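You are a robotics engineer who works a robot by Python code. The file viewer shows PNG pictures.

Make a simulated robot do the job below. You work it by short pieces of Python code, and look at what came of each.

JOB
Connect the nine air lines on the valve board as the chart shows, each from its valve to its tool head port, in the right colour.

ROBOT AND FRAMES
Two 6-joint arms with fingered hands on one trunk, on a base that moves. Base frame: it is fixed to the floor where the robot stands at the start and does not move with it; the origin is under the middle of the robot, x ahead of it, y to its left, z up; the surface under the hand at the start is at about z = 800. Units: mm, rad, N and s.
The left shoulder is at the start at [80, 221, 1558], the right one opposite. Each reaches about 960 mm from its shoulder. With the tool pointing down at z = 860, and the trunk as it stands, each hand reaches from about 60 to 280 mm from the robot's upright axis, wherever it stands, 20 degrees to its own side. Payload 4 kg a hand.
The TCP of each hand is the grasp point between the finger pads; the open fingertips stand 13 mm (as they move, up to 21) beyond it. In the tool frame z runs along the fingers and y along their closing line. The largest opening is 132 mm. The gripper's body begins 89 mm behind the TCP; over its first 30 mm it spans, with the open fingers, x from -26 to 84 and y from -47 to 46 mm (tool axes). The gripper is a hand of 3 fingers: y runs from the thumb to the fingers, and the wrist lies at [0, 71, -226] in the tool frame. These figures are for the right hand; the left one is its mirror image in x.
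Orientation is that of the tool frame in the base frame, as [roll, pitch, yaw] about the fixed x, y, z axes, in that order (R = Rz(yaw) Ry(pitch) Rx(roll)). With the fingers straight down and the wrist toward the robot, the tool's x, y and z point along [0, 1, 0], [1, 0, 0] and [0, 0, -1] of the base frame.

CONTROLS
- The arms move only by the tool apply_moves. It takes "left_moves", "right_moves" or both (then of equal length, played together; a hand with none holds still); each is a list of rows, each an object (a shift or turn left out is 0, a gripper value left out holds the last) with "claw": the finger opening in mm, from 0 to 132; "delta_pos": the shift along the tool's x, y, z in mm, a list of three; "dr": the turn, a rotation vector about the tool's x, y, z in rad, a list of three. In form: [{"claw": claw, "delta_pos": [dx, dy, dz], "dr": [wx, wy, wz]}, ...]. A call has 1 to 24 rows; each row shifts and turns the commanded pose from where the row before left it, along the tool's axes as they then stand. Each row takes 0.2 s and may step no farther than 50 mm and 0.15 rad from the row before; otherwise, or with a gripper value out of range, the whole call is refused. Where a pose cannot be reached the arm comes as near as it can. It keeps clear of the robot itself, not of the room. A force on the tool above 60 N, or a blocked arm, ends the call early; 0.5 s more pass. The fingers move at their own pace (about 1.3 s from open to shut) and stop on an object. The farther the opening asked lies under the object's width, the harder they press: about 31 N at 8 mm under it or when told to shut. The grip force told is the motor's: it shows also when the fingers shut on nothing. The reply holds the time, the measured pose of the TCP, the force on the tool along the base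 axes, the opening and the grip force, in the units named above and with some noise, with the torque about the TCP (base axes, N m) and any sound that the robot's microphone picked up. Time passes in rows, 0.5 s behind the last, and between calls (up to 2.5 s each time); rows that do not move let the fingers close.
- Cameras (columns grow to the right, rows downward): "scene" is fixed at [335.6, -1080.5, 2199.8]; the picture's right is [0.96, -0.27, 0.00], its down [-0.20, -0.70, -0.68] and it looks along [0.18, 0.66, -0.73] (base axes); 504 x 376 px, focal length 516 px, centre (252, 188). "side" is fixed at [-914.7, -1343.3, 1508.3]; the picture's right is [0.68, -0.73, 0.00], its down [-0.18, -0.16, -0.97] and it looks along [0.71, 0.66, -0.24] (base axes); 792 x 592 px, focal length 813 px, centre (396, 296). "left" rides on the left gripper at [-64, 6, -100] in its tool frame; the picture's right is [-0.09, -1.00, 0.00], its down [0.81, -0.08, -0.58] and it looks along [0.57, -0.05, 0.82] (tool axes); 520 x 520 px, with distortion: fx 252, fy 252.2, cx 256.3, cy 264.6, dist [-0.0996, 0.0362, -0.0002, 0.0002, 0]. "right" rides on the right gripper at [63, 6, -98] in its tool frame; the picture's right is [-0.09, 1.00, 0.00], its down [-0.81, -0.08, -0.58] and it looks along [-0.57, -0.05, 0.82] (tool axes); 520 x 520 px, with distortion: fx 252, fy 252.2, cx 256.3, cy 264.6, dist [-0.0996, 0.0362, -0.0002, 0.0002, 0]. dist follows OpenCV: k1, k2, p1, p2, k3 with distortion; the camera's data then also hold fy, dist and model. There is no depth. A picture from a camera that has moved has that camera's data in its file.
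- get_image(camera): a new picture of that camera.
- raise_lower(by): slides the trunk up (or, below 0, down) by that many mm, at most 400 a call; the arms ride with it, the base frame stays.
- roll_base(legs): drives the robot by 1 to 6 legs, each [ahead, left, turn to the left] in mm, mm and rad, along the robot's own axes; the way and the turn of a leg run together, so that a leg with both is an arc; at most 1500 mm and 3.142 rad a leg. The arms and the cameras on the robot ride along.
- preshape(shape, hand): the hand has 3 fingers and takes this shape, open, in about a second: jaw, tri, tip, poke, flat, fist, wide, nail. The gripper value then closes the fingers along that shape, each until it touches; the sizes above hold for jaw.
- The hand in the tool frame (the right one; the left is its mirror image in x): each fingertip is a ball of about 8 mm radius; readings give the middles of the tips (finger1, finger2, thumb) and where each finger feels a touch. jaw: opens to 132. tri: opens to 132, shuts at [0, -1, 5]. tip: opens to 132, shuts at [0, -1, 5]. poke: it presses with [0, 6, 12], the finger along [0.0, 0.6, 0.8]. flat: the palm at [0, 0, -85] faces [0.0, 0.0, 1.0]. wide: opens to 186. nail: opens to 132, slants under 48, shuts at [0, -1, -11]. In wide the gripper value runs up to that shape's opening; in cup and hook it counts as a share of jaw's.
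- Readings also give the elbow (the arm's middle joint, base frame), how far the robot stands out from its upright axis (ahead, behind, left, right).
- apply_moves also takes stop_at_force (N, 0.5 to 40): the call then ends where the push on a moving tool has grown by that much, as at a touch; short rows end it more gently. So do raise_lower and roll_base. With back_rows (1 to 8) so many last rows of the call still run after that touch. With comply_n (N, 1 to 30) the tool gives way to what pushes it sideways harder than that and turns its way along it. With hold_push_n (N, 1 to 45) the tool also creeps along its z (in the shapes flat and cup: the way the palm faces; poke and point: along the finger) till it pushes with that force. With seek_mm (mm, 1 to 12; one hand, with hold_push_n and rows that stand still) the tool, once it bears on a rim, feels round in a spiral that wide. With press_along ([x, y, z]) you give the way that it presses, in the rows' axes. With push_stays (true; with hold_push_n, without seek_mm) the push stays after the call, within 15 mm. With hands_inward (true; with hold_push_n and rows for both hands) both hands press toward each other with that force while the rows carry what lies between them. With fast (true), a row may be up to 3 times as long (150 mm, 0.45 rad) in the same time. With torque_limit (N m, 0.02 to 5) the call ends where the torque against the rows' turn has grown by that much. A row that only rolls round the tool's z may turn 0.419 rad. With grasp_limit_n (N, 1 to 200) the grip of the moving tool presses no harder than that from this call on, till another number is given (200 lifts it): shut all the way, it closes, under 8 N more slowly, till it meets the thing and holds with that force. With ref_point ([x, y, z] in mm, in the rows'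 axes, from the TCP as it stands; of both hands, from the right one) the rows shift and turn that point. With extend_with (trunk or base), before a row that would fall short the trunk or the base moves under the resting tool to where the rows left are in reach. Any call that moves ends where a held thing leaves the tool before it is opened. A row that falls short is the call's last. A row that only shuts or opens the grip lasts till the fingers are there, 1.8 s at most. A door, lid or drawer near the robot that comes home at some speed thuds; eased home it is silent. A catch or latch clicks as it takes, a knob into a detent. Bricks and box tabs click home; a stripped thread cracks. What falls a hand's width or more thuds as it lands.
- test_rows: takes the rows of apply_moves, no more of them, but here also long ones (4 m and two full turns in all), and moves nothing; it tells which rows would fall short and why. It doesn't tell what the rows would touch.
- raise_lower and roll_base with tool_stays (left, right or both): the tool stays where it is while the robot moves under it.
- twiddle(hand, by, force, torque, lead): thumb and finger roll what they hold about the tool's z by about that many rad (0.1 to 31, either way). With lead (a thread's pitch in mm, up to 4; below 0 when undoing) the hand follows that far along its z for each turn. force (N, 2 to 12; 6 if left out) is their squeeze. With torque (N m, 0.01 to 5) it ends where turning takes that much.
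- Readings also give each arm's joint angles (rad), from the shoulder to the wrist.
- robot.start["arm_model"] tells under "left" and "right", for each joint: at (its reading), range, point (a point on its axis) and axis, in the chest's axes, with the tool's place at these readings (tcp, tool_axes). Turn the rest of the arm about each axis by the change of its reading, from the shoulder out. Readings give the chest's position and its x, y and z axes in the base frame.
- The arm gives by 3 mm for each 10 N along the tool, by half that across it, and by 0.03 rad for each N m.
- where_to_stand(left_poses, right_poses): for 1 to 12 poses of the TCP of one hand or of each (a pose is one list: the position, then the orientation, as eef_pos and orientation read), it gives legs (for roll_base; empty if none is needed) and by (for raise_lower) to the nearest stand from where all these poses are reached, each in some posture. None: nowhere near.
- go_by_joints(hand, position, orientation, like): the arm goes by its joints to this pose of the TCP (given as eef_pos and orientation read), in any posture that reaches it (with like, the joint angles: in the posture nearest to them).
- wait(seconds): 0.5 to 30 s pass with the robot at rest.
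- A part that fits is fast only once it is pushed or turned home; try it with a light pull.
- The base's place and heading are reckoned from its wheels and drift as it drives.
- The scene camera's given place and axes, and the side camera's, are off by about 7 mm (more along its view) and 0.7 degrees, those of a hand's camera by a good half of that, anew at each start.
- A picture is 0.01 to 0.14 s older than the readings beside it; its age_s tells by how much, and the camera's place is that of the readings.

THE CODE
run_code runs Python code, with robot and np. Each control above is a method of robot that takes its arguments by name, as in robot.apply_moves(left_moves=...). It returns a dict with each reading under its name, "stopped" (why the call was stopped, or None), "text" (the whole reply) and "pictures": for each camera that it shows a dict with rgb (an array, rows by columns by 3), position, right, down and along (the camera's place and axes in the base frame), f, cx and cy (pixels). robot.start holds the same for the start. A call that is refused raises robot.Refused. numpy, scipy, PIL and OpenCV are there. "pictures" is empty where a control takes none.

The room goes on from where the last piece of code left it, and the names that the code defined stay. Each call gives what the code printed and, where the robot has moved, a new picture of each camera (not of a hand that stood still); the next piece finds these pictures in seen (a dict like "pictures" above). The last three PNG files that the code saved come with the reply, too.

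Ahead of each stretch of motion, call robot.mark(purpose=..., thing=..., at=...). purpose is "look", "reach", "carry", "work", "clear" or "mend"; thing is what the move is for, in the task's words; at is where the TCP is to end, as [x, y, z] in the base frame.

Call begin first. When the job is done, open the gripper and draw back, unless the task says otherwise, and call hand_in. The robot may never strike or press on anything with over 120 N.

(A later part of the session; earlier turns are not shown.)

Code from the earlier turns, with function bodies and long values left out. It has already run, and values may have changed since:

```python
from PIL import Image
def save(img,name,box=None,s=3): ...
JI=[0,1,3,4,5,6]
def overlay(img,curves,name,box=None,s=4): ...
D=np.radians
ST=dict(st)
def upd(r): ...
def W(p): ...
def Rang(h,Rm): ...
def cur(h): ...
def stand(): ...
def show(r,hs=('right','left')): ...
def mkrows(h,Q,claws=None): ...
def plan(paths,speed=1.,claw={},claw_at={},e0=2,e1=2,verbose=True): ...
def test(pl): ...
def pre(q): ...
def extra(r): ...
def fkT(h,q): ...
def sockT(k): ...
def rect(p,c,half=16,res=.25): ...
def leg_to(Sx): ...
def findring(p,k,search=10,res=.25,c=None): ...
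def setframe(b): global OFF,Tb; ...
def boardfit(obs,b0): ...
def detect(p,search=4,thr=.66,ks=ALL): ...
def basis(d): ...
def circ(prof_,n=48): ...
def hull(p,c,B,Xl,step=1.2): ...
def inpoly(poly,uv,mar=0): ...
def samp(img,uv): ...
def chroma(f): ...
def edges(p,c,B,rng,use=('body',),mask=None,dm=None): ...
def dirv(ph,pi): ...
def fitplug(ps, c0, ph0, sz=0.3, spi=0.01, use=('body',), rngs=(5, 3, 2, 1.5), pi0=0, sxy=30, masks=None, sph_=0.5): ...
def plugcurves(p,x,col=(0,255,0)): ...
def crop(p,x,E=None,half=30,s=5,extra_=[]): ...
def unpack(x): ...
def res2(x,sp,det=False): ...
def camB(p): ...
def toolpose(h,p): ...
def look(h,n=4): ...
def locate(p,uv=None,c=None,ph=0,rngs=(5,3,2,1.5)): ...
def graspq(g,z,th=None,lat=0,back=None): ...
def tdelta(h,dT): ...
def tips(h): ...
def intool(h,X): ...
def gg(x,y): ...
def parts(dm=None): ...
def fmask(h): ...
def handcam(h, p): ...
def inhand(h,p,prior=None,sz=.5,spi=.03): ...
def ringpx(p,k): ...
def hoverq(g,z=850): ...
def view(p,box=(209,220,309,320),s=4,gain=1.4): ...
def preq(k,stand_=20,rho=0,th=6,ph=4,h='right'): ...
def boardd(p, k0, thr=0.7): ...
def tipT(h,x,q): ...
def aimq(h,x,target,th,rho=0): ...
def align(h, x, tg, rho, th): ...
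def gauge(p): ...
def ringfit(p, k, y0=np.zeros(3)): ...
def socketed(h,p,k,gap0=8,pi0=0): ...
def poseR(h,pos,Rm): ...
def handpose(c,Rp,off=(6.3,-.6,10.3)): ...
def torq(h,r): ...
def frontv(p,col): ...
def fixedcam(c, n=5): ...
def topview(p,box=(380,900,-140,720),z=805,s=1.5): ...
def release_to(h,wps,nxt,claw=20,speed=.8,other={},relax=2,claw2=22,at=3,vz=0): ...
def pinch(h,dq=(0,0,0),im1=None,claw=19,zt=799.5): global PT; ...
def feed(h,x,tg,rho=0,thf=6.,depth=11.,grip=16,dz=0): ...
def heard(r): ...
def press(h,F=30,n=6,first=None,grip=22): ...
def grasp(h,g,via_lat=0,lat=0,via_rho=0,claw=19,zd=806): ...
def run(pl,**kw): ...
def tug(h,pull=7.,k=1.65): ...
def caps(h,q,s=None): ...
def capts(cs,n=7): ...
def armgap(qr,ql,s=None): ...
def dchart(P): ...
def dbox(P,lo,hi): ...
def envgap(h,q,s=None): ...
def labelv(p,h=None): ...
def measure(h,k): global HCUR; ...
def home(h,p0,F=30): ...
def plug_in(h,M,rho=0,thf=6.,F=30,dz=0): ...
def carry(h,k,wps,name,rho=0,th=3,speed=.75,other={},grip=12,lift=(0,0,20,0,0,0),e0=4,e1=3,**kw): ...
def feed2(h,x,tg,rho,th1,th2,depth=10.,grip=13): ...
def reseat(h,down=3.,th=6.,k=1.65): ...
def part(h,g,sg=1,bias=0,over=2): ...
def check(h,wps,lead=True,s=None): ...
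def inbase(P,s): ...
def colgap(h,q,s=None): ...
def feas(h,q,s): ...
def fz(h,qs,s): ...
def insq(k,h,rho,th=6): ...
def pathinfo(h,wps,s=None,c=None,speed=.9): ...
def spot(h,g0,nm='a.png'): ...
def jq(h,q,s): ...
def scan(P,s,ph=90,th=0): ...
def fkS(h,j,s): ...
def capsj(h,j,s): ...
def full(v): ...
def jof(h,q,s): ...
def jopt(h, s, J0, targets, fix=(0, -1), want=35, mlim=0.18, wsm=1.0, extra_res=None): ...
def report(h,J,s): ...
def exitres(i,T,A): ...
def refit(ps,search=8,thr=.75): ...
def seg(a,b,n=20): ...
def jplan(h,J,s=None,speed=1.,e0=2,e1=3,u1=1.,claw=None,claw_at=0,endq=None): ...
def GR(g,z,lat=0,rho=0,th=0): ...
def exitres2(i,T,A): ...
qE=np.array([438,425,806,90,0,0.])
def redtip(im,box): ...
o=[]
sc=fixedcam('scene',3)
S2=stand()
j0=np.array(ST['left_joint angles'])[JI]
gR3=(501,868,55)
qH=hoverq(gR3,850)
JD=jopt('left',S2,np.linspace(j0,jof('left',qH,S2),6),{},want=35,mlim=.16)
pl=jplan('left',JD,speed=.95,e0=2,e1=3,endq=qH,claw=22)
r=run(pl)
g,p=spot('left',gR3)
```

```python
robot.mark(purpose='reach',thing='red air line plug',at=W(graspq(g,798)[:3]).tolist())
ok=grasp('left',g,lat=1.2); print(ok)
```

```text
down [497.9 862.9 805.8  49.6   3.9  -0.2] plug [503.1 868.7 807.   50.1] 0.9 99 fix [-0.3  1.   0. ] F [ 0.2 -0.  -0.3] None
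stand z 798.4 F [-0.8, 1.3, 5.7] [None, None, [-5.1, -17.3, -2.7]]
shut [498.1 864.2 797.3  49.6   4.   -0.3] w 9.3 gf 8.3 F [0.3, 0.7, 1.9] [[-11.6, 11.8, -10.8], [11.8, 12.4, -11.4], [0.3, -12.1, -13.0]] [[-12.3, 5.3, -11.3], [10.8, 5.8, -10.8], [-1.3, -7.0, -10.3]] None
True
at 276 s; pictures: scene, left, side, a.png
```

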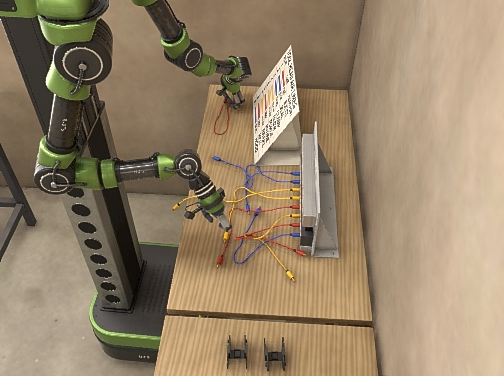

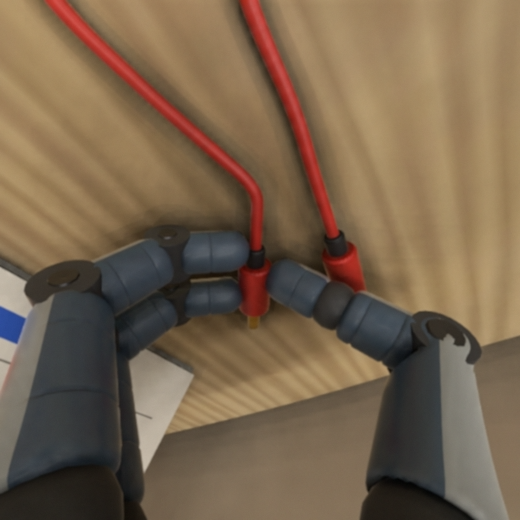

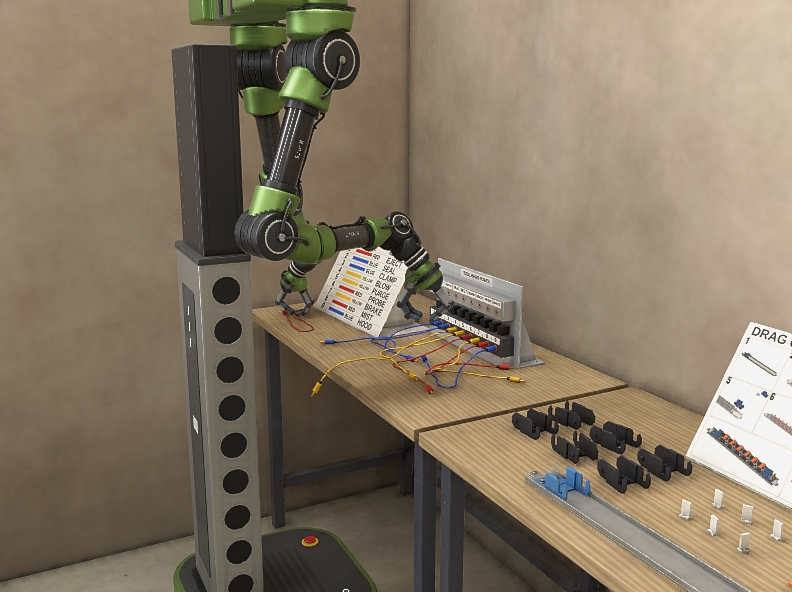

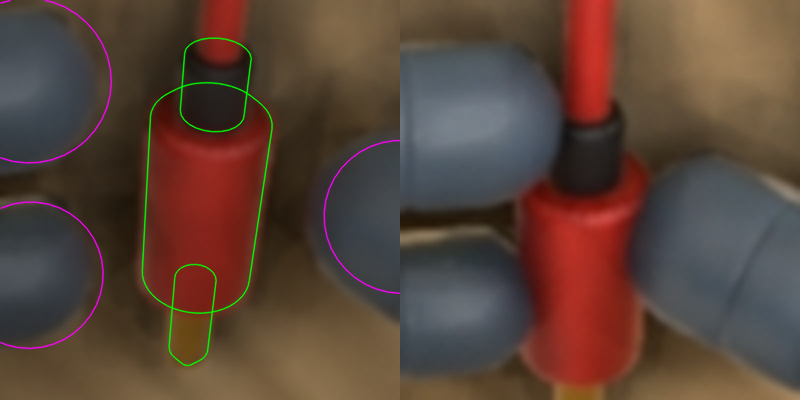

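```python
S2=stand()
for q in ([727,450,841,-4,3,-10],[733,449,841,-4,1,-4],[735,446,843,-4,1,-4],[733,442,848,-4,1,-4],[730,440,850,-4,1,-3],[738,450,841,-4,1,-5],[743,451,841,-4,2,-6],[750,451,841,-4,3,-8],[758,451,841,-4,6,-10],[764,451,840,-4,6,-10],[764,451,840,-4,7,-10],[700,425,865,-2,2,-2],[660,415,875,5,3,0]):
    q=np.array(q,float); cs=caps('left',q,S2); o=sorted((round(dchart(P).min()-r),nm) for nm,P,r in capts(cs,15))[:3]; print(q.astype(int).tolist(),o,envgap('left',q,S2),feas('left',q,S2)[0])
```

```text
[727, 450, 841, -4, 3, -10] [(-13, 'neck'), (-4, 'body'), (14, 'cam')] (-13, 'neck', 'chart') 0.62
[733, 449, 841, -4, 1, -4] [(5, 'neck'), (7, 'body'), (25, 'cam')] (5, 'neck', 'chart') 0.5
[735, 446, 843, -4, 1, -4] [(8, 'neck'), (9, 'body'), (27, 'th')] (8, 'neck', 'chart') 0.5
[733, 442, 848, -4, 1, -4] [(9, 'body'), (11, 'neck'), (24, 'th')] (9, 'body', 'chart') 0.54
[730, 440, 850, -4, 1, -3] [(9, 'body'), (15, 'neck'), (22, 'th')] (9, 'body', 'chart') 0.55
[738, 450, 841, -4, 1, -5] [(4, 'neck'), (10, 'body'), (22, 'cam')] (4, 'neck', 'chart') 0.48
[743, 451, 841, -4, 2, -6] [(2, 'neck'), (11, 'body'), (19, 'cam')] (2, 'neck', 'chart') 0.49
[750, 451, 841, -4, 3, -8] [(1, 'neck'), (15, 'body'), (15, 'cam')] (1, 'neck', 'chart') 0.48
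[758, 451, 841, -4, 6, -10] [(-1, 'neck'), (11, 'cam'), (17, 'body')] (-1, 'neck', 'chart') 0.51
[764, 451, 840, -4, 6, -10] [(3, 'neck'), (11, 'cam'), (15, 'wrist')] (-4, 'neck', 'blocks') 0.47
[764, 451, 840, -4, 7, -10] [(1, 'neck'), (11, 'cam'), (16, 'wrist')] (-2, 'neck', 'blocks') 0.49
[700, 425, 865, -2, 2, -2] [(9, 'th'), (14, 'th2'), (19, 'body')] (9, 'th', 'chart') 0.51
[660, 415, 875, 5, 3, 0] [(20, 'th'), (23, 'th2'), (52, 'body')] (20, 'th', 'chart') 0.36
at 276 s; pictures: none, as the robot has not moved
```

```python
def carry2(h,k,wps,q,name,speed=.75,grip=12,lift=(0,0,20,0,0,0),other={},go=True,**kw):
    c=cur(h); w=[c+np.array(lift,float)]+[np.array(v,float) for v in wps]+[np.array(q,float)]
    Q=pathinfo(h,w,speed=speed); o='left' if h=='right' else 'right'
    print('arms',min((armgap(cur(o),q_) if h=='left' else armgap(q_,cur(o))) for q_ in Q) if not other else '')
    if not go: return
    robot.mark(purpose='carry',thing=name,at=W(sockT(k)+[-19,0,-9]).tolist())
    r=run(plan({h:w,**other},speed=speed,e0=4,e1=3,verbose=False,**kw),grasp_limit_n=grip); print('w',r[h+'_grip_width'],'gf',r[h+'_gripper_force'],'F',r[h+'_wrist_force'],r['stopped'])
    return measure(h,k) if not r['stopped'] else None
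wps=[[497,800,858,48,4,0],[510,640,872,40,4,0],[560,470,878,22,4,0],[655,415,872,4,3,-1]]; qv=[731,441,849,-4,1,-3]
carry2('left','v1',wps,qv,'',go=False,speed=.85)
```

```text
margin [0.53, 0.7, 0.66, 0.59, 0.54, 0.49, 0.43, 0.37, 0.32, 0.27, 0.23, 0.21, 0.24, 0.31, 0.39, 0.51, 0.6, 0.54]
env [42, 54, 67, 75, 80, 82, 83, 84, 82, 79, 73, 71, 63, 47, 16, 10, 10, 9]
col [183, 179, 171, 162, 139, 113, 94, 81, 78, 83, 91, 101, 115, 134, 159, 171, 176, 178]
arms (205, 'wrist', 'elbow')
at 276 s; pictures: none, as the robot has not moved
```

```python
wps=[[497,800,858,48,4,0],[505,630,872,40,4,0],[555,455,878,22,4,0],[660,400,874,4,3,0]]
M=carry2('left','v1',wps,qv,'red air line to valve 1',speed=.8,grip=11)
```

```text
margin [0.52, 0.69, 0.67, 0.61, 0.56, 0.51, 0.46, 0.4, 0.35, 0.29, 0.24, 0.21, 0.19, 0.2, 0.25, 0.31, 0.4, 0.52, 0.6, 0.54]
env [41, 53, 66, 74, 79, 83, 86, 88, 89, 89, 86, 81, 81, 78, 65, 43, 23, 20, 13, 9]
col [183, 180, 172, 164, 146, 121, 99, 83, 74, 74, 81, 90, 99, 110, 125, 146, 167, 173, 176, 178]
arms (191, 'wrist', 'wrist')
w 8.4 gf 10.9 F [-0.9, 0.1, -0.6] None
pose [730.  440.8 847.7  -3.7   1.1  -2.9] plug in hand [ 7.  -1.7  8.8] [ 2.7 -0.6] 0.24 71 board [-0.8  0.6 -1. ] {'v1': 0.91} tip-socket [-16.8 -14.1   8. ]
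at 281 s; pictures: scene, left, side, a.png
```

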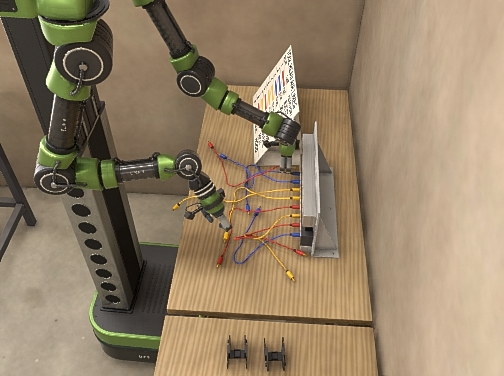

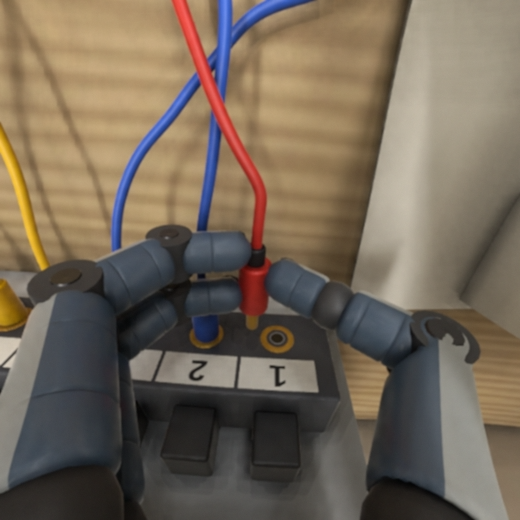

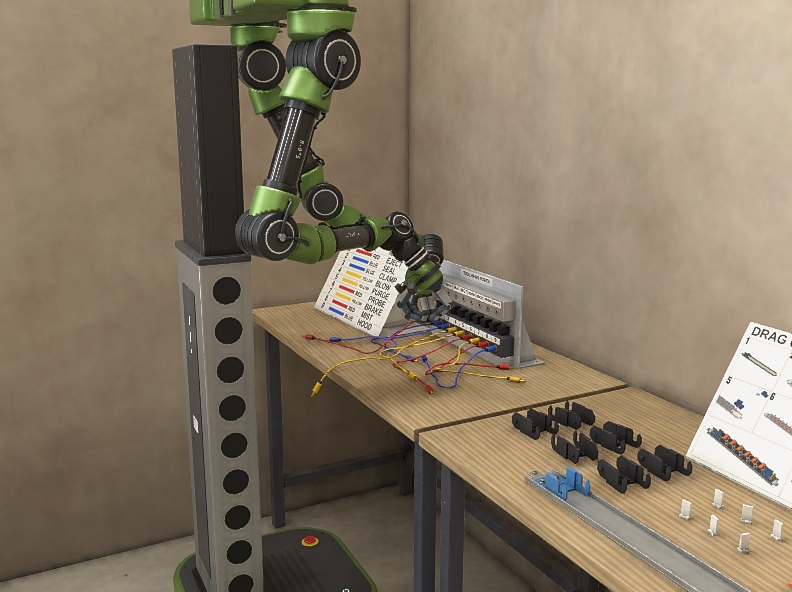

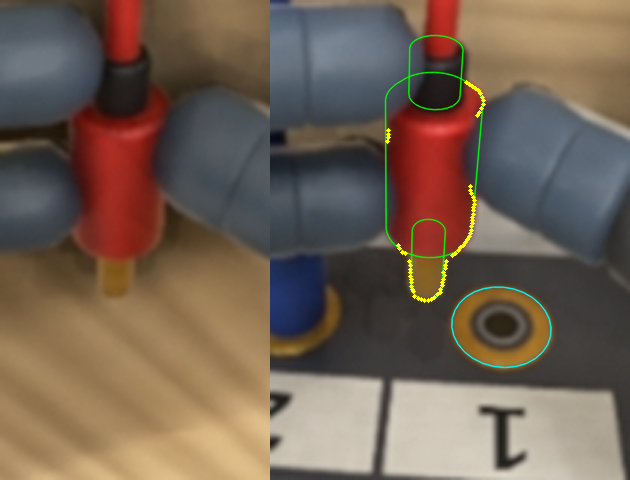

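```python
h='left'; x,tg,_=M; c=cur(h); q1=align(h,x,tg+[-5,0,0],-6,1.5); print(q1.round(1),envgap(h,q1))
Q=[c+(q1-c)*np.array([a]+[b]*5) for a,b in((.3,.2),(.6,.45),(.85,.7),(1,.9),(1,1))]
robot.mark(purpose='work',thing='red plug into valve 1',at=W(q1[:3]+[22,0,0]).tolist())
r=upd(robot.apply_moves(left_moves=mkrows(h,Q),stop_at_force=5)); show(r,[h]); print(torq(h,r))
M=measure(h,'v1')
sc=fixedcam('scene'); save(sc['rgb'],'b.png',(240,90,340,200),8)
```

```text
[741.9 453.7 839.4  -2.7   1.8  -5.9] (0, 'neck', 'chart')
t 282.9 stopped: None
  left [741.2 454.8 840.9  -3.    1.7  -6. ] F [-1.433  1.094  2.   ] w 8.4 gf 10.9 [[-11.6, 11.8, -10.8], [11.8, 12.4, -11.4], [0.3, -12.1, -13.0]] q [-0.129, 0.346, 0.0, 0.841, -0.618, -1.297, -1.236]
   left_touch [[-12.8, 4.8, -10.1], [11.0, 7.4, -10.4], [0.6, -6.3, -11.2]]
[-0.12 -0.03 -0.06]
pose [741.9 454.6 838.5  -3.1   1.7  -6. ] plug in hand [ 7.  -1.5  8.8] [ 2.8 -2. ] 0.35 67 board [-1.2 -0.9 -1.8] {'v1': 0.85} tip-socket [-4.5  2.3 -0.8]
at 284 s; pictures: scene, left, side, a.png, b.png
```

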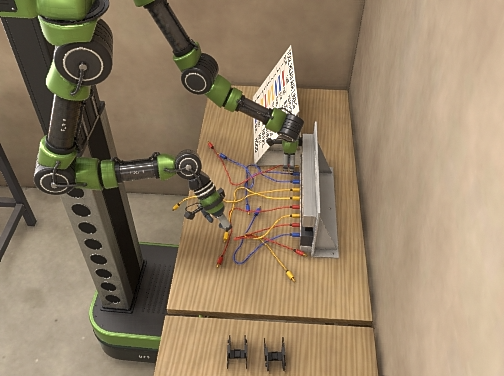

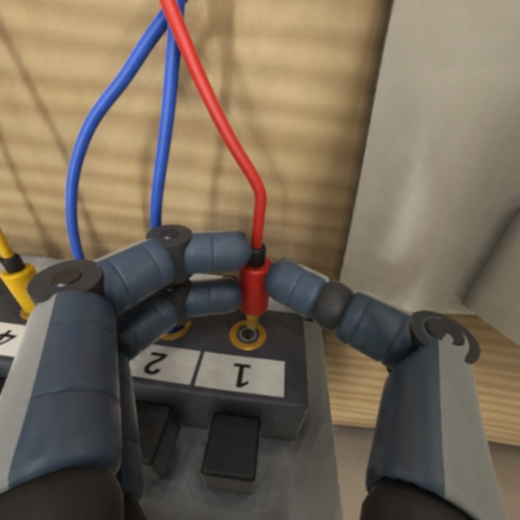

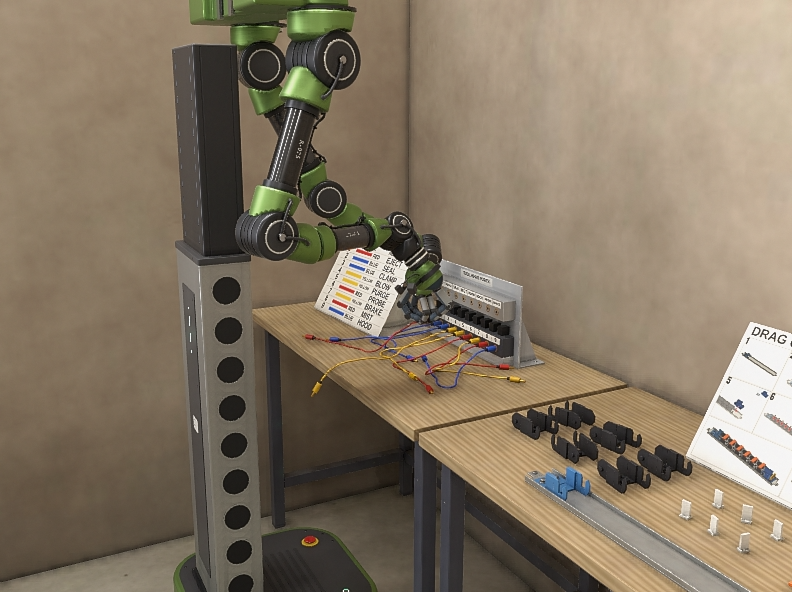

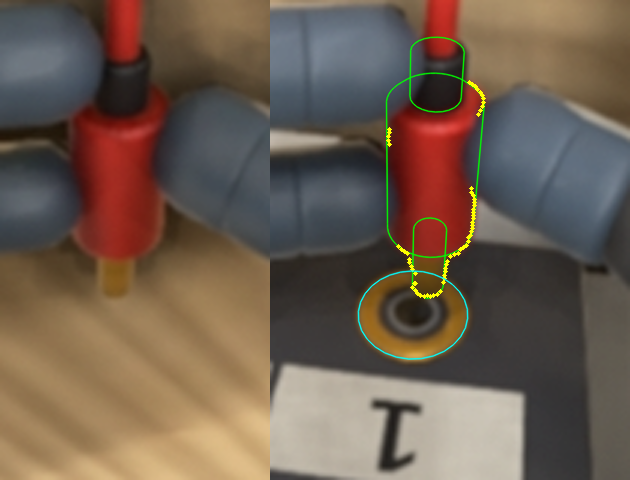

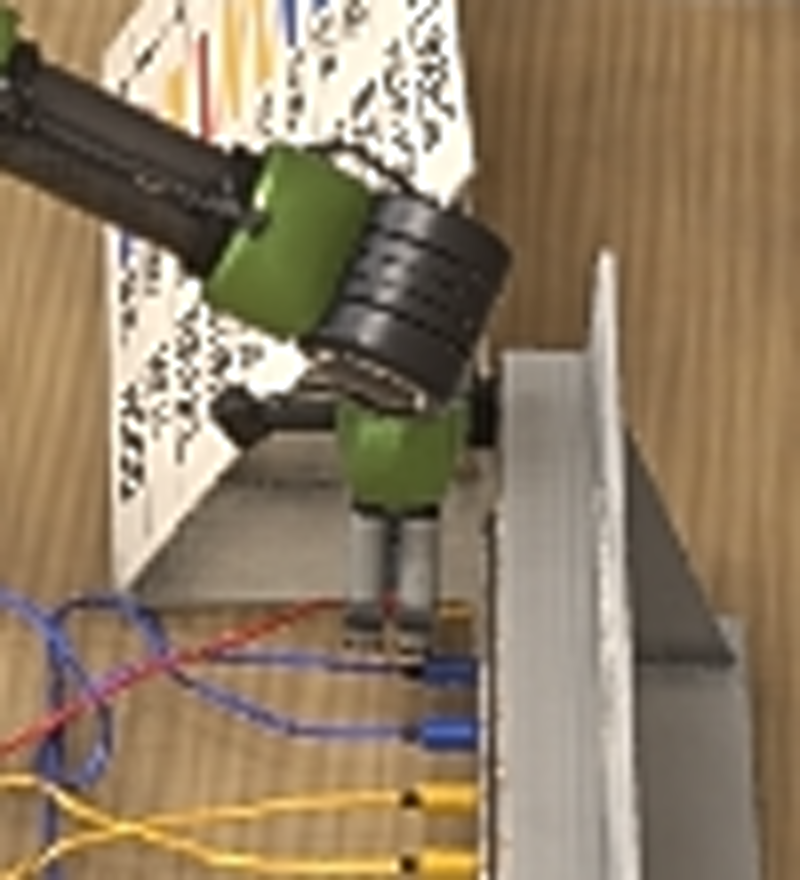

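```python
r=plug_in('left',M,rho=-9.5)
```

```text
fed [753.8 451.5 839.7  -2.7   6.2  -9.2] aim [758.1 451.5 838.9  -2.8   6.5  -9.2] F [-9.9 -0.3  1.6] [-0.01 -0.06 -0.05] w 7.0 gf 5.2 [[-7.6, 4.9, -6.2], [11.4, 6.9, -8.5], [-0.5, -6.4, -9.1]] None
depth 7.7 label 338.8 []
CHECK
at 287 s; pictures: scene, left, side, a.png
```

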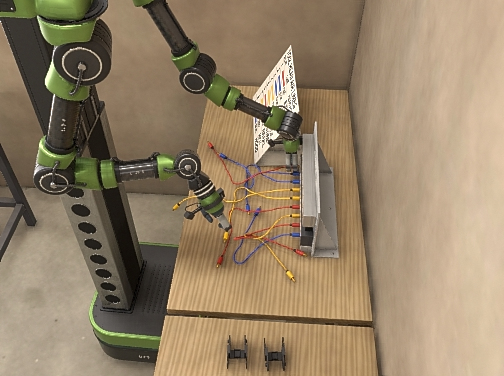

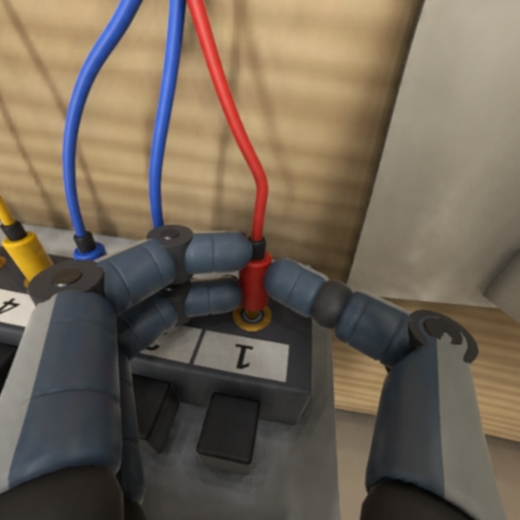

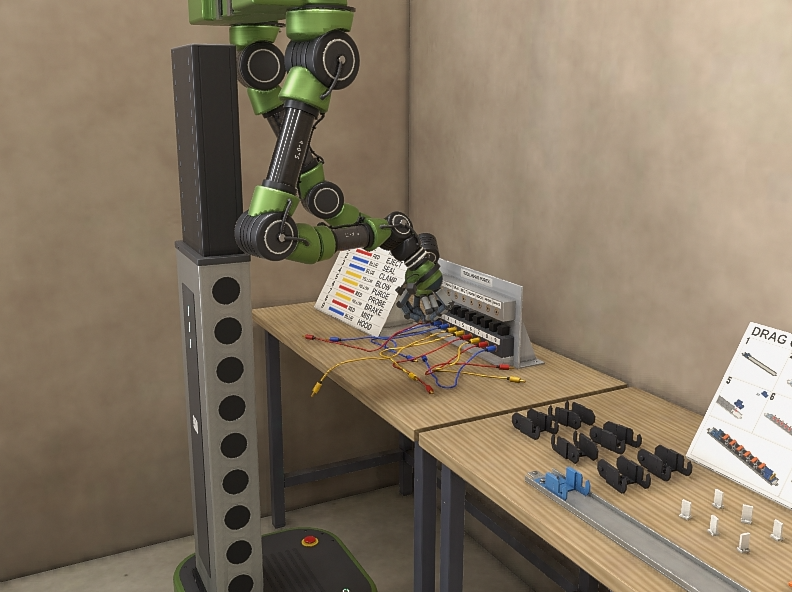

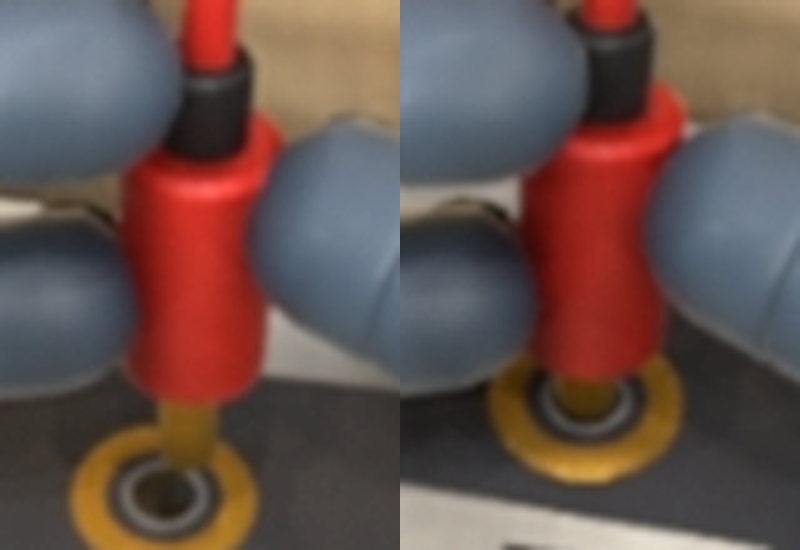

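```python
p=look('left',6)
for pi0,g0 in((0,8),(6,10),(-6,10)):
    z,xx,mouth,e=socketed('left',p,'v1',g0,pi0); print('gap',z[0].round(1),'yaw,pitch',np.degrees(z[1:]).round(1),'mouth',(mouth-sockT('v1')).round(1),round(e,2),'in tool',intool('left',xx[:3]).round(1))
x,er,qc,pts=inhand('left',p,prior=np.array([5.,-1.5,7,D(3),D(-2)]),sz=2,spi=.1); print(x[:3].round(1),np.degrees(x[3:]).round(1),er)
Image.fromarray(np.hstack([overlay(np.clip(p['rgb']*1.4,0,255).astype(np.uint8),plugcurves(p,xx),None,(210,220,310,350),5),view(p,(210,220,310,350),5)])).save('a.png')
print(ST['left_fingertips'],ST['left_gripper_force'])
```

```text
gap 9.1 yaw,pitch [0.3 8.4] mouth [ 0.  -1.4 -1.8] 0.56 in tool [ 7.8  1.4 -4.2]
gap 9.2 yaw,pitch [0.2 8. ] mouth [ 0.  -1.4 -1.8] 0.58 in tool [ 7.7  1.4 -4.4]
gap 9.1 yaw,pitch [0.3 8.4] mouth [ 0.  -1.4 -1.8] 0.63 in tool [ 7.8  1.4 -4.2]
[-2.3 -2.9 16.6] [  3.8 -12.4] 0.3964716185065686
[[-11.8, 9.9, -11.3], [11.7, 13.1, -10.2], [-0.3, -12.1, -12.8]] 5.2
at 287 s; pictures: a.png
```

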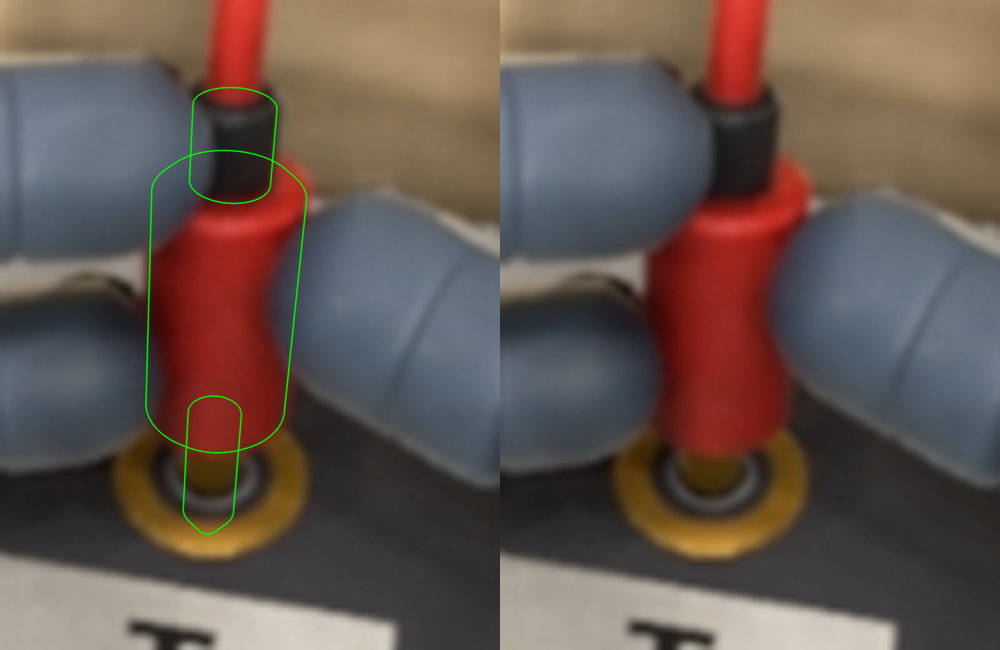

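```python
robot.mark(purpose='mend',thing='tilted red plug in valve 1',at=W(cur('left')[:3]+[0,0,-2.5]).tolist())
r,p=reseat('left',down=2.5,th=5.5); print(torq('left',r))
z,xx,mouth,e=socketed('left',p,'v1',9,3); print('gap',z[0].round(1),'yaw,pitch',np.degrees(z[1:]).round(1),'mouth',(mouth-sockT('v1')).round(1),round(e,2),'in tool',intool('left',xx[:3]).round(1))
Image.fromarray(np.hstack([overlay(np.clip(p['rgb']*1.4,0,255).astype(np.uint8),plugcurves(p,xx),None,(210,220,310,350),5),view(p,(210,220,310,350),5)])).save('a.png')
```

```text
reseat [752.5 450.8 839.4  -2.5   5.9  -9.2] F [0.1 1.2 3.2] w 9.4 gf 15.8 [[-12.3, 6.2, -11.0], [11.5, 7.8, -10.8], [0.6, -5.9, -11.0]] None
[-0.13 -0.05  0.02]
gap 5.9 yaw,pitch [ 5.8 19.3] mouth [ 0.  -1.3 -0. ] 0.96 in tool [13.1  2.  -2.8]
at 290 s; pictures: scene, side, a.png
```

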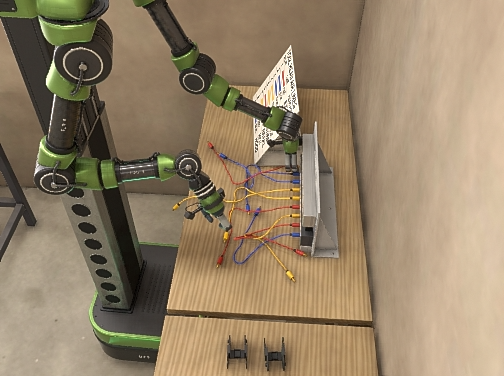

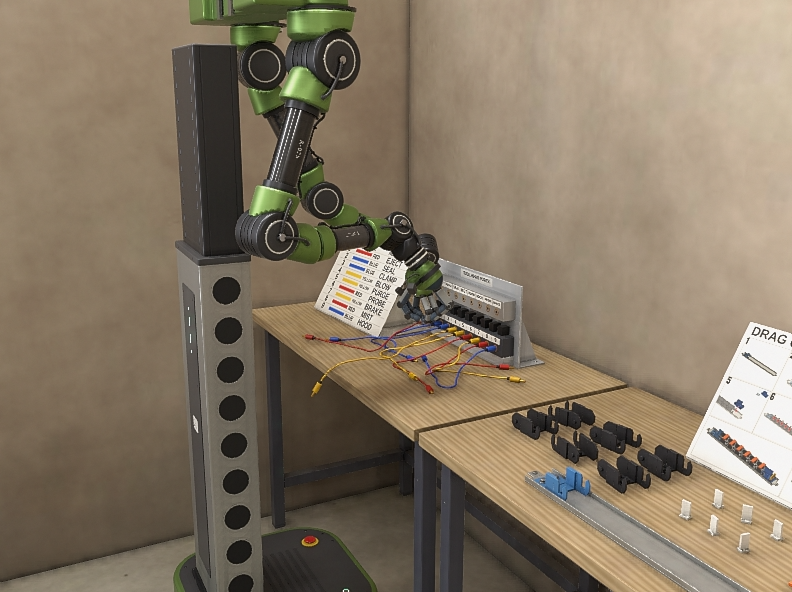

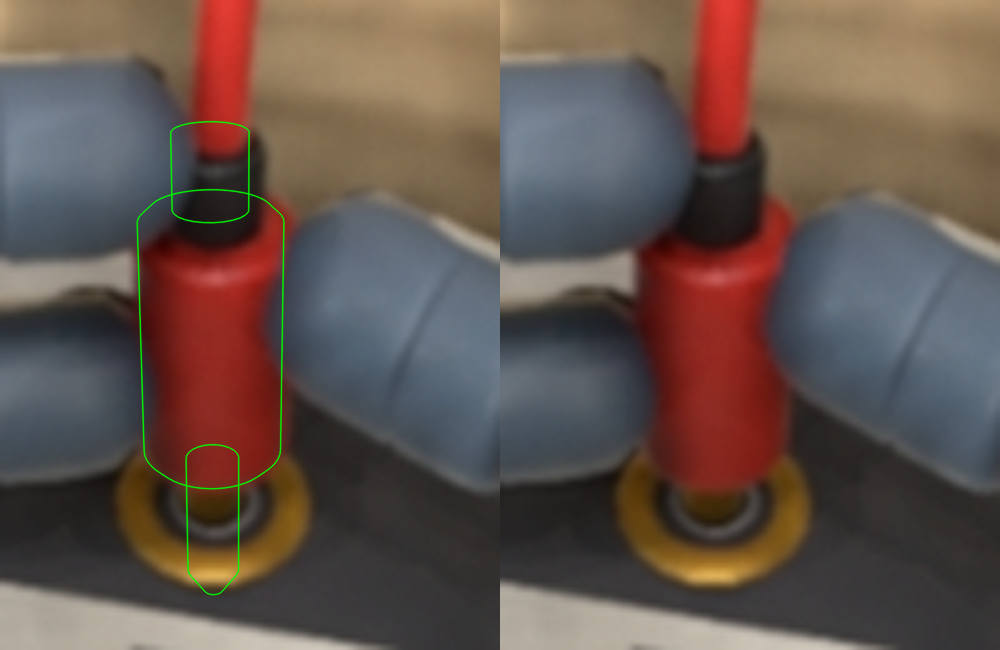

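```python
robot.mark(purpose='work',thing='red plug into valve 1',at=W(cur('left')[:3]+[11,0,0]).tolist())
r=home('left',p)
```

```text
pressed [761.1 452.7 839.5  -2.8   5.5  -9.1] F [-24.2   1.7   9.2] [-0.19 -0.36 -0.05] w 8.9 gf 21.2 [[-11.6, 5.9, -10.6], [11.7, 8.1, -10.9], [0.0, -5.0, -11.1]] None ['heard: snap'] label 331.1
tug 18.9 [761.4 451.3 839.3  -2.7   5.9  -9.2] moved 0.3 F [5.  2.1 3.4] w 9.0 gf 6.6 None [] label 332.8
at 293 s; pictures: scene, left, side, a.png
```

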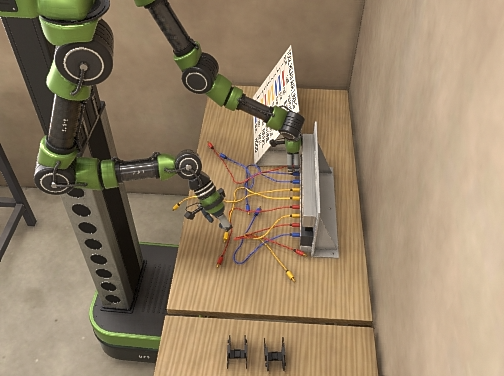

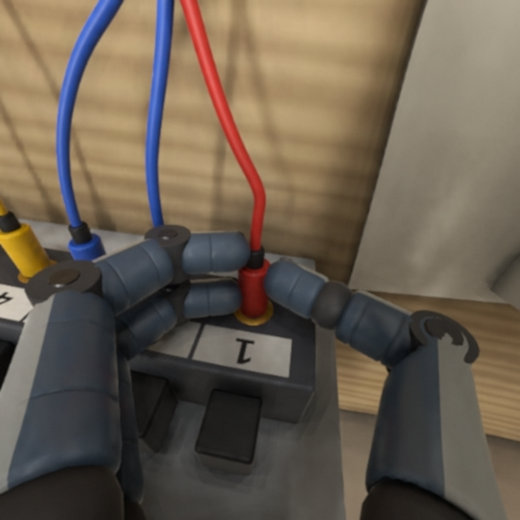

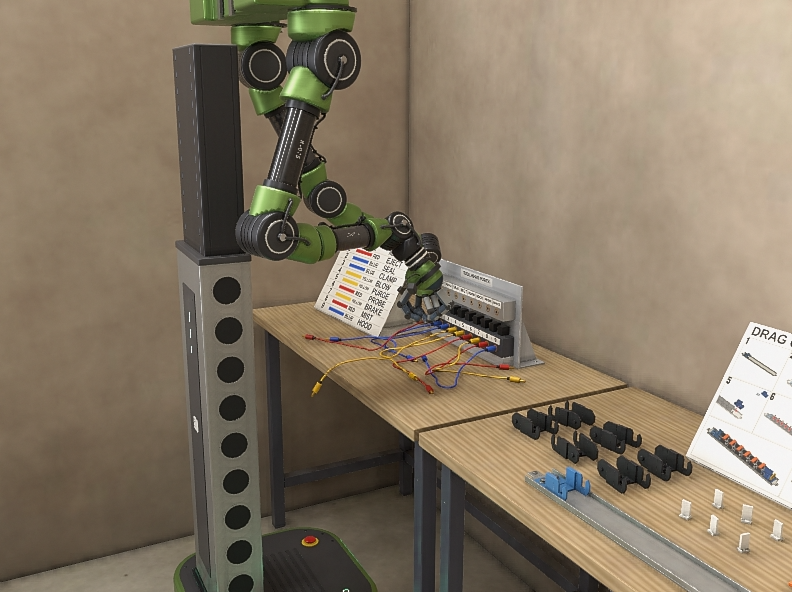

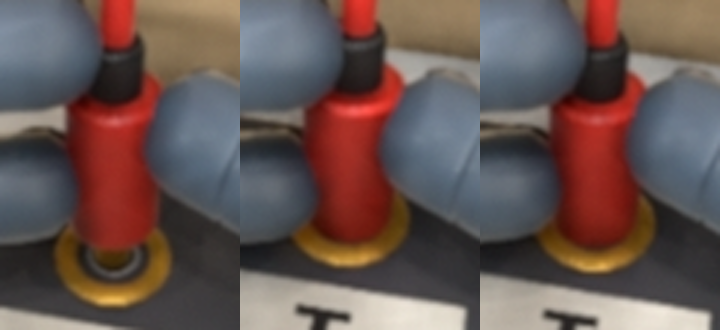

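```python
sc=fixedcam('scene',8); Image.fromarray(topview(sc,(320,830,-60,700),s=2)).save('a.png')
pr=look('right'); save(pr['rgb'],'b.png',s=2.2)
sd=fixedcam('side',8); save(sd['rgb'],'c.png',(290,280,540,420),6)
```

```text
at 293 s; pictures: a.png, b.png, c.png
```

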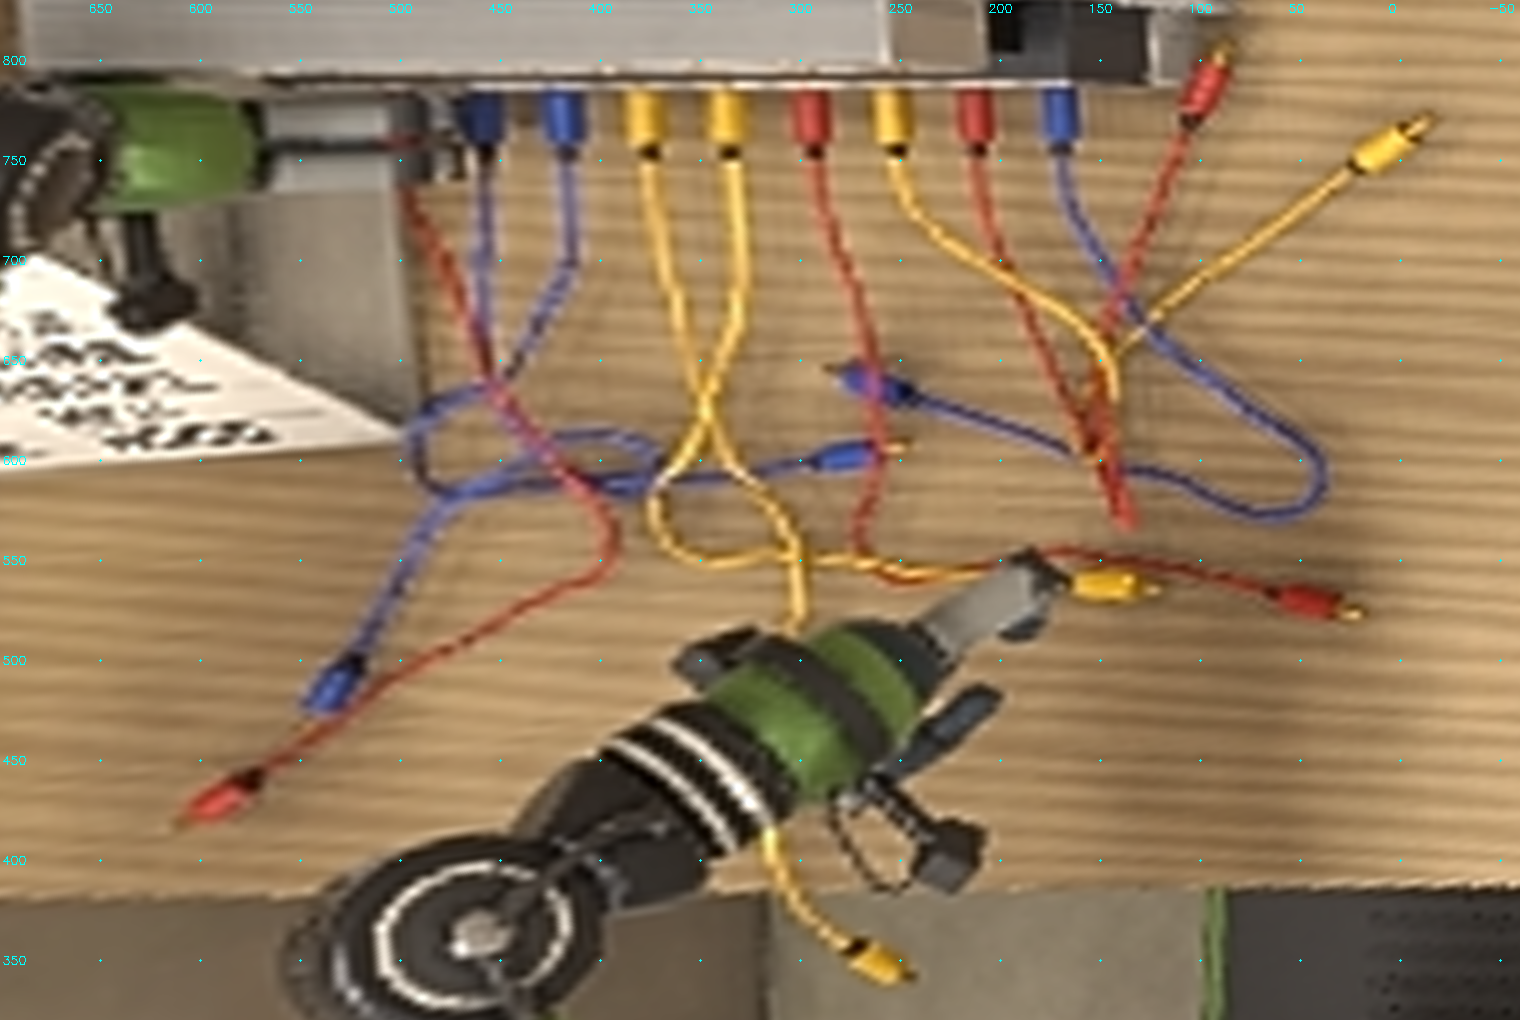

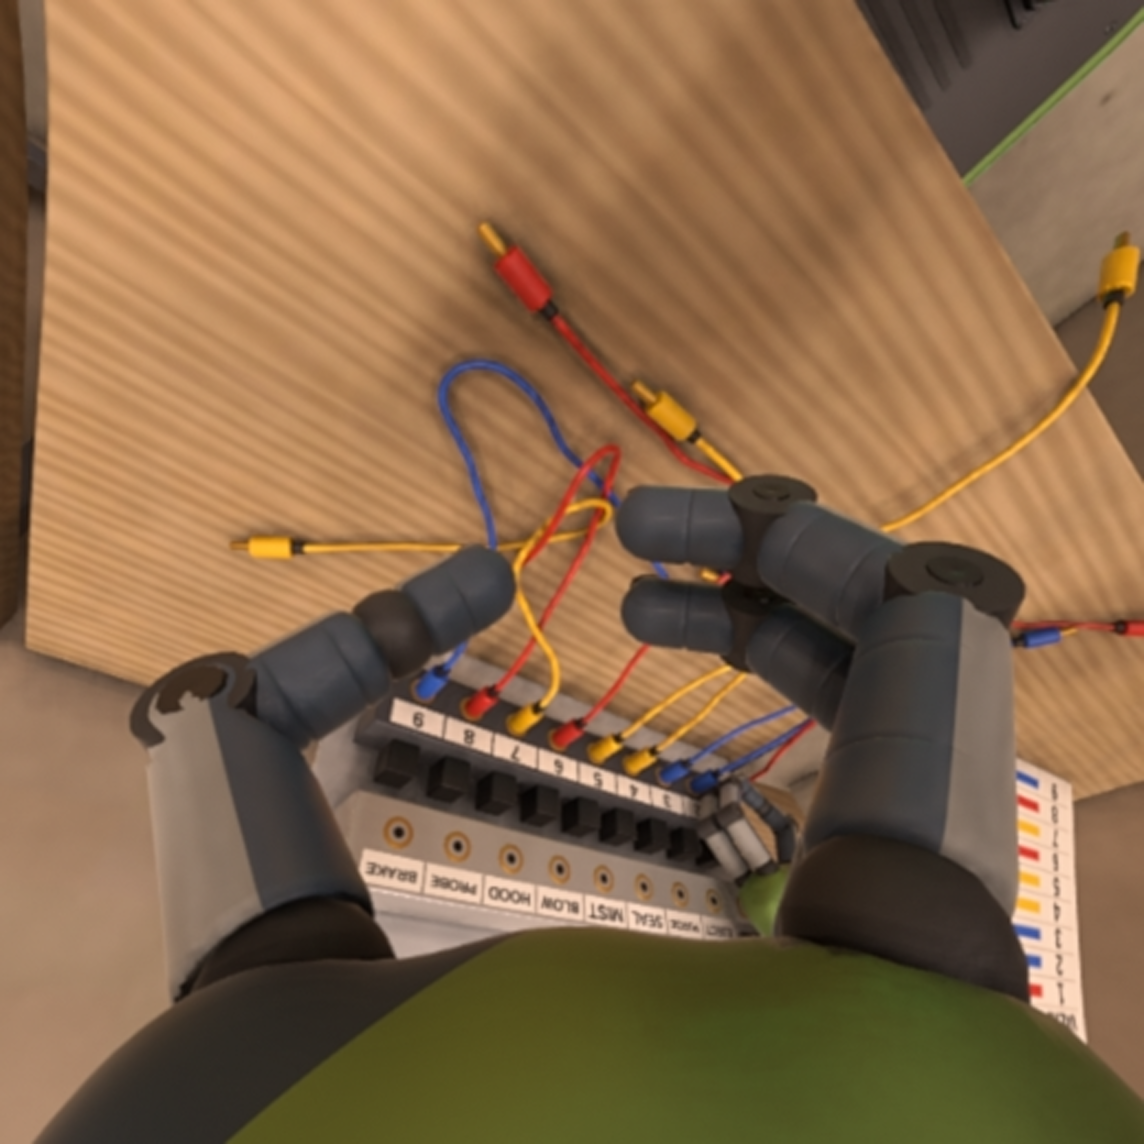

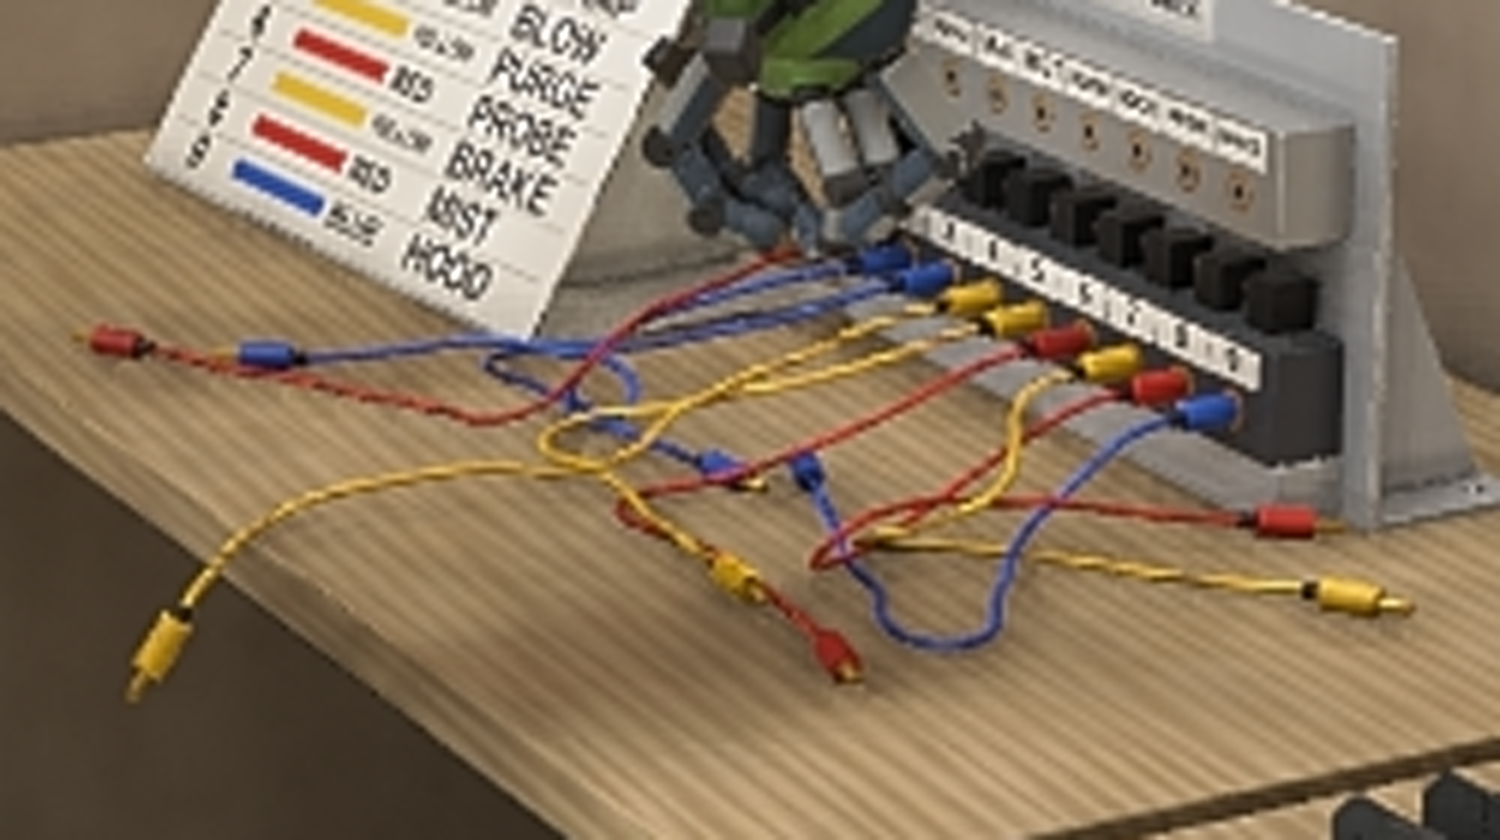

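```python
gB2=(603,275,-80); c=cur('left'); print(c.round(1))
wps=[np.array(w,float) for w in([753,447,863,-3,5,-6],[730,418,890,-8,4,-1],[665,345,895,-40,4,0])]+[hoverq(gB2,850)]
Q=pathinfo('left',wps); print([envgap('left',q)[1:] for q in Q[:5]],min(armgap(cur('right'),q_) for q_ in Q))
for ro in(0,4,8,12):
    for q in ([727,452,941,-3,1,ro],[735,452,941,-3,1,ro],[743,452,941,-3,2,ro],[752,452,941,-3,3,ro],[763,452,941,-3,4,ro]):
        q=np.array(q,float); cs=caps('left',q); o=sorted((round(dchart(P).min()-r),nm) for nm,P,r in capts(cs,15))[:3]; print(q.astype(int).tolist(),o,envgap('left',q),feas('left',q,stand())[0])
```

```text
[761.4 451.3 839.3  -2.7   5.9  -9.2]
margin [0.57, 0.61, 0.54, 0.56, 0.6, 0.64, 0.69, 0.75, 0.81, 0.88, 0.96, 1.05, 1.06, 1.03]
env [0, 6, 28, 40, 54, 62, 68, 75, 82, 89, 96, 104, 109, 112]
col [179, 176, 171, 166, 155, 142, 131, 123, 117, 112, 110, 108, 108, 108]
[('neck', 'chart'), ('body', 'chart'), ('th', 'chart'), ('th', 'chart'), ('th', 'chart')] (115, 'f', 'wrist')
[727, 452, 941, -3, 1, 0] [(-13, 'th'), (-3, 'th2'), (6, 'body')] (-13, 'th', 'chart') 0.36
[735, 452, 941, -3, 1, 0] [(-12, 'th'), (2, 'body'), (4, 'th2')] (-12, 'th', 'chart') 0.37
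[743, 452, 941, -3, 2, 0] [(-8, 'th'), (-1, 'body'), (10, 'th2')] (-8, 'th', 'chart') 0.39
[752, 452, 941, -3, 3, 0] [(-4, 'th'), (-2, 'body'), (17, 'neck')] (-4, 'th', 'chart') 0.41
[763, 452, 941, -3, 4, 0] [(-3, 'body'), (2, 'th'), (15, 'neck')] (-3, 'body', 'chart') 0.43
[727, 452, 941, -3, 1, 4] [(-14, 'th'), (-5, 'th2'), (13, 'body')] (-12, 'th', 'chart') 0.35
[735, 452, 941, -3, 1, 4] [(-10, 'th'), (2, 'th2'), (9, 'body')] (-10, 'th', 'chart') 0.35
[743, 452, 941, -3, 2, 4] [(-5, 'th'), (7, 'body'), (8, 'th2')] (-5, 'th', 'chart') 0.37
[752, 452, 941, -3, 3, 4] [(-1, 'th'), (6, 'body'), (15, 'th2')] (0, 'th', 'chart') 0.39
[763, 452, 941, -3, 4, 4] [(5, 'body'), (5, 'th'), (24, 'neck')] (3, 'f2', 'blocks') 0.42
[727, 452, 941, -3, 1, 8] [(-13, 'th'), (-7, 'th2'), (20, 'body')] (-12, 'th', 'chart') 0.33
[735, 452, 941, -3, 1, 8] [(-8, 'th'), (-1, 'th2'), (17, 'body')] (-7, 'th', 'chart') 0.34
[743, 452, 941, -3, 2, 8] [(-3, 'th'), (5, 'th2'), (15, 'body')] (-3, 'th', 'chart') 0.35
[752, 452, 941, -3, 3, 8] [(2, 'th'), (12, 'th2'), (13, 'body')] (2, 'th', 'chart') 0.37
[763, 452, 941, -3, 4, 8] [(9, 'th'), (13, 'body'), (21, 'th2')] (3, 'f2', 'blocks') 0.4
[727, 452, 941, -3, 1, 12] [(-12, 'th'), (-9, 'th2'), (27, 'body')] (-12, 'th', 'chart') 0.3
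[735, 452, 941, -3, 1, 12] [(-6, 'th'), (-3, 'th2'), (24, 'body')] (-6, 'th', 'chart') 0.32
[743, 452, 941, -3, 2, 12] [(-1, 'th'), (4, 'th2'), (23, 'body')] (-1, 'th', 'chart') 0.33
[752, 452, 941, -3, 3, 12] [(4, 'th'), (11, 'th2'), (21, 'body')] (4, 'th', 'chart') 0.35
[763, 452, 941, -3, 4, 12] [(11, 'th'), (19, 'th2'), (21, 'body')] (3, 'f2', 'blocks') 0.38
at 293 s; pictures: none, as the robot has not moved
```

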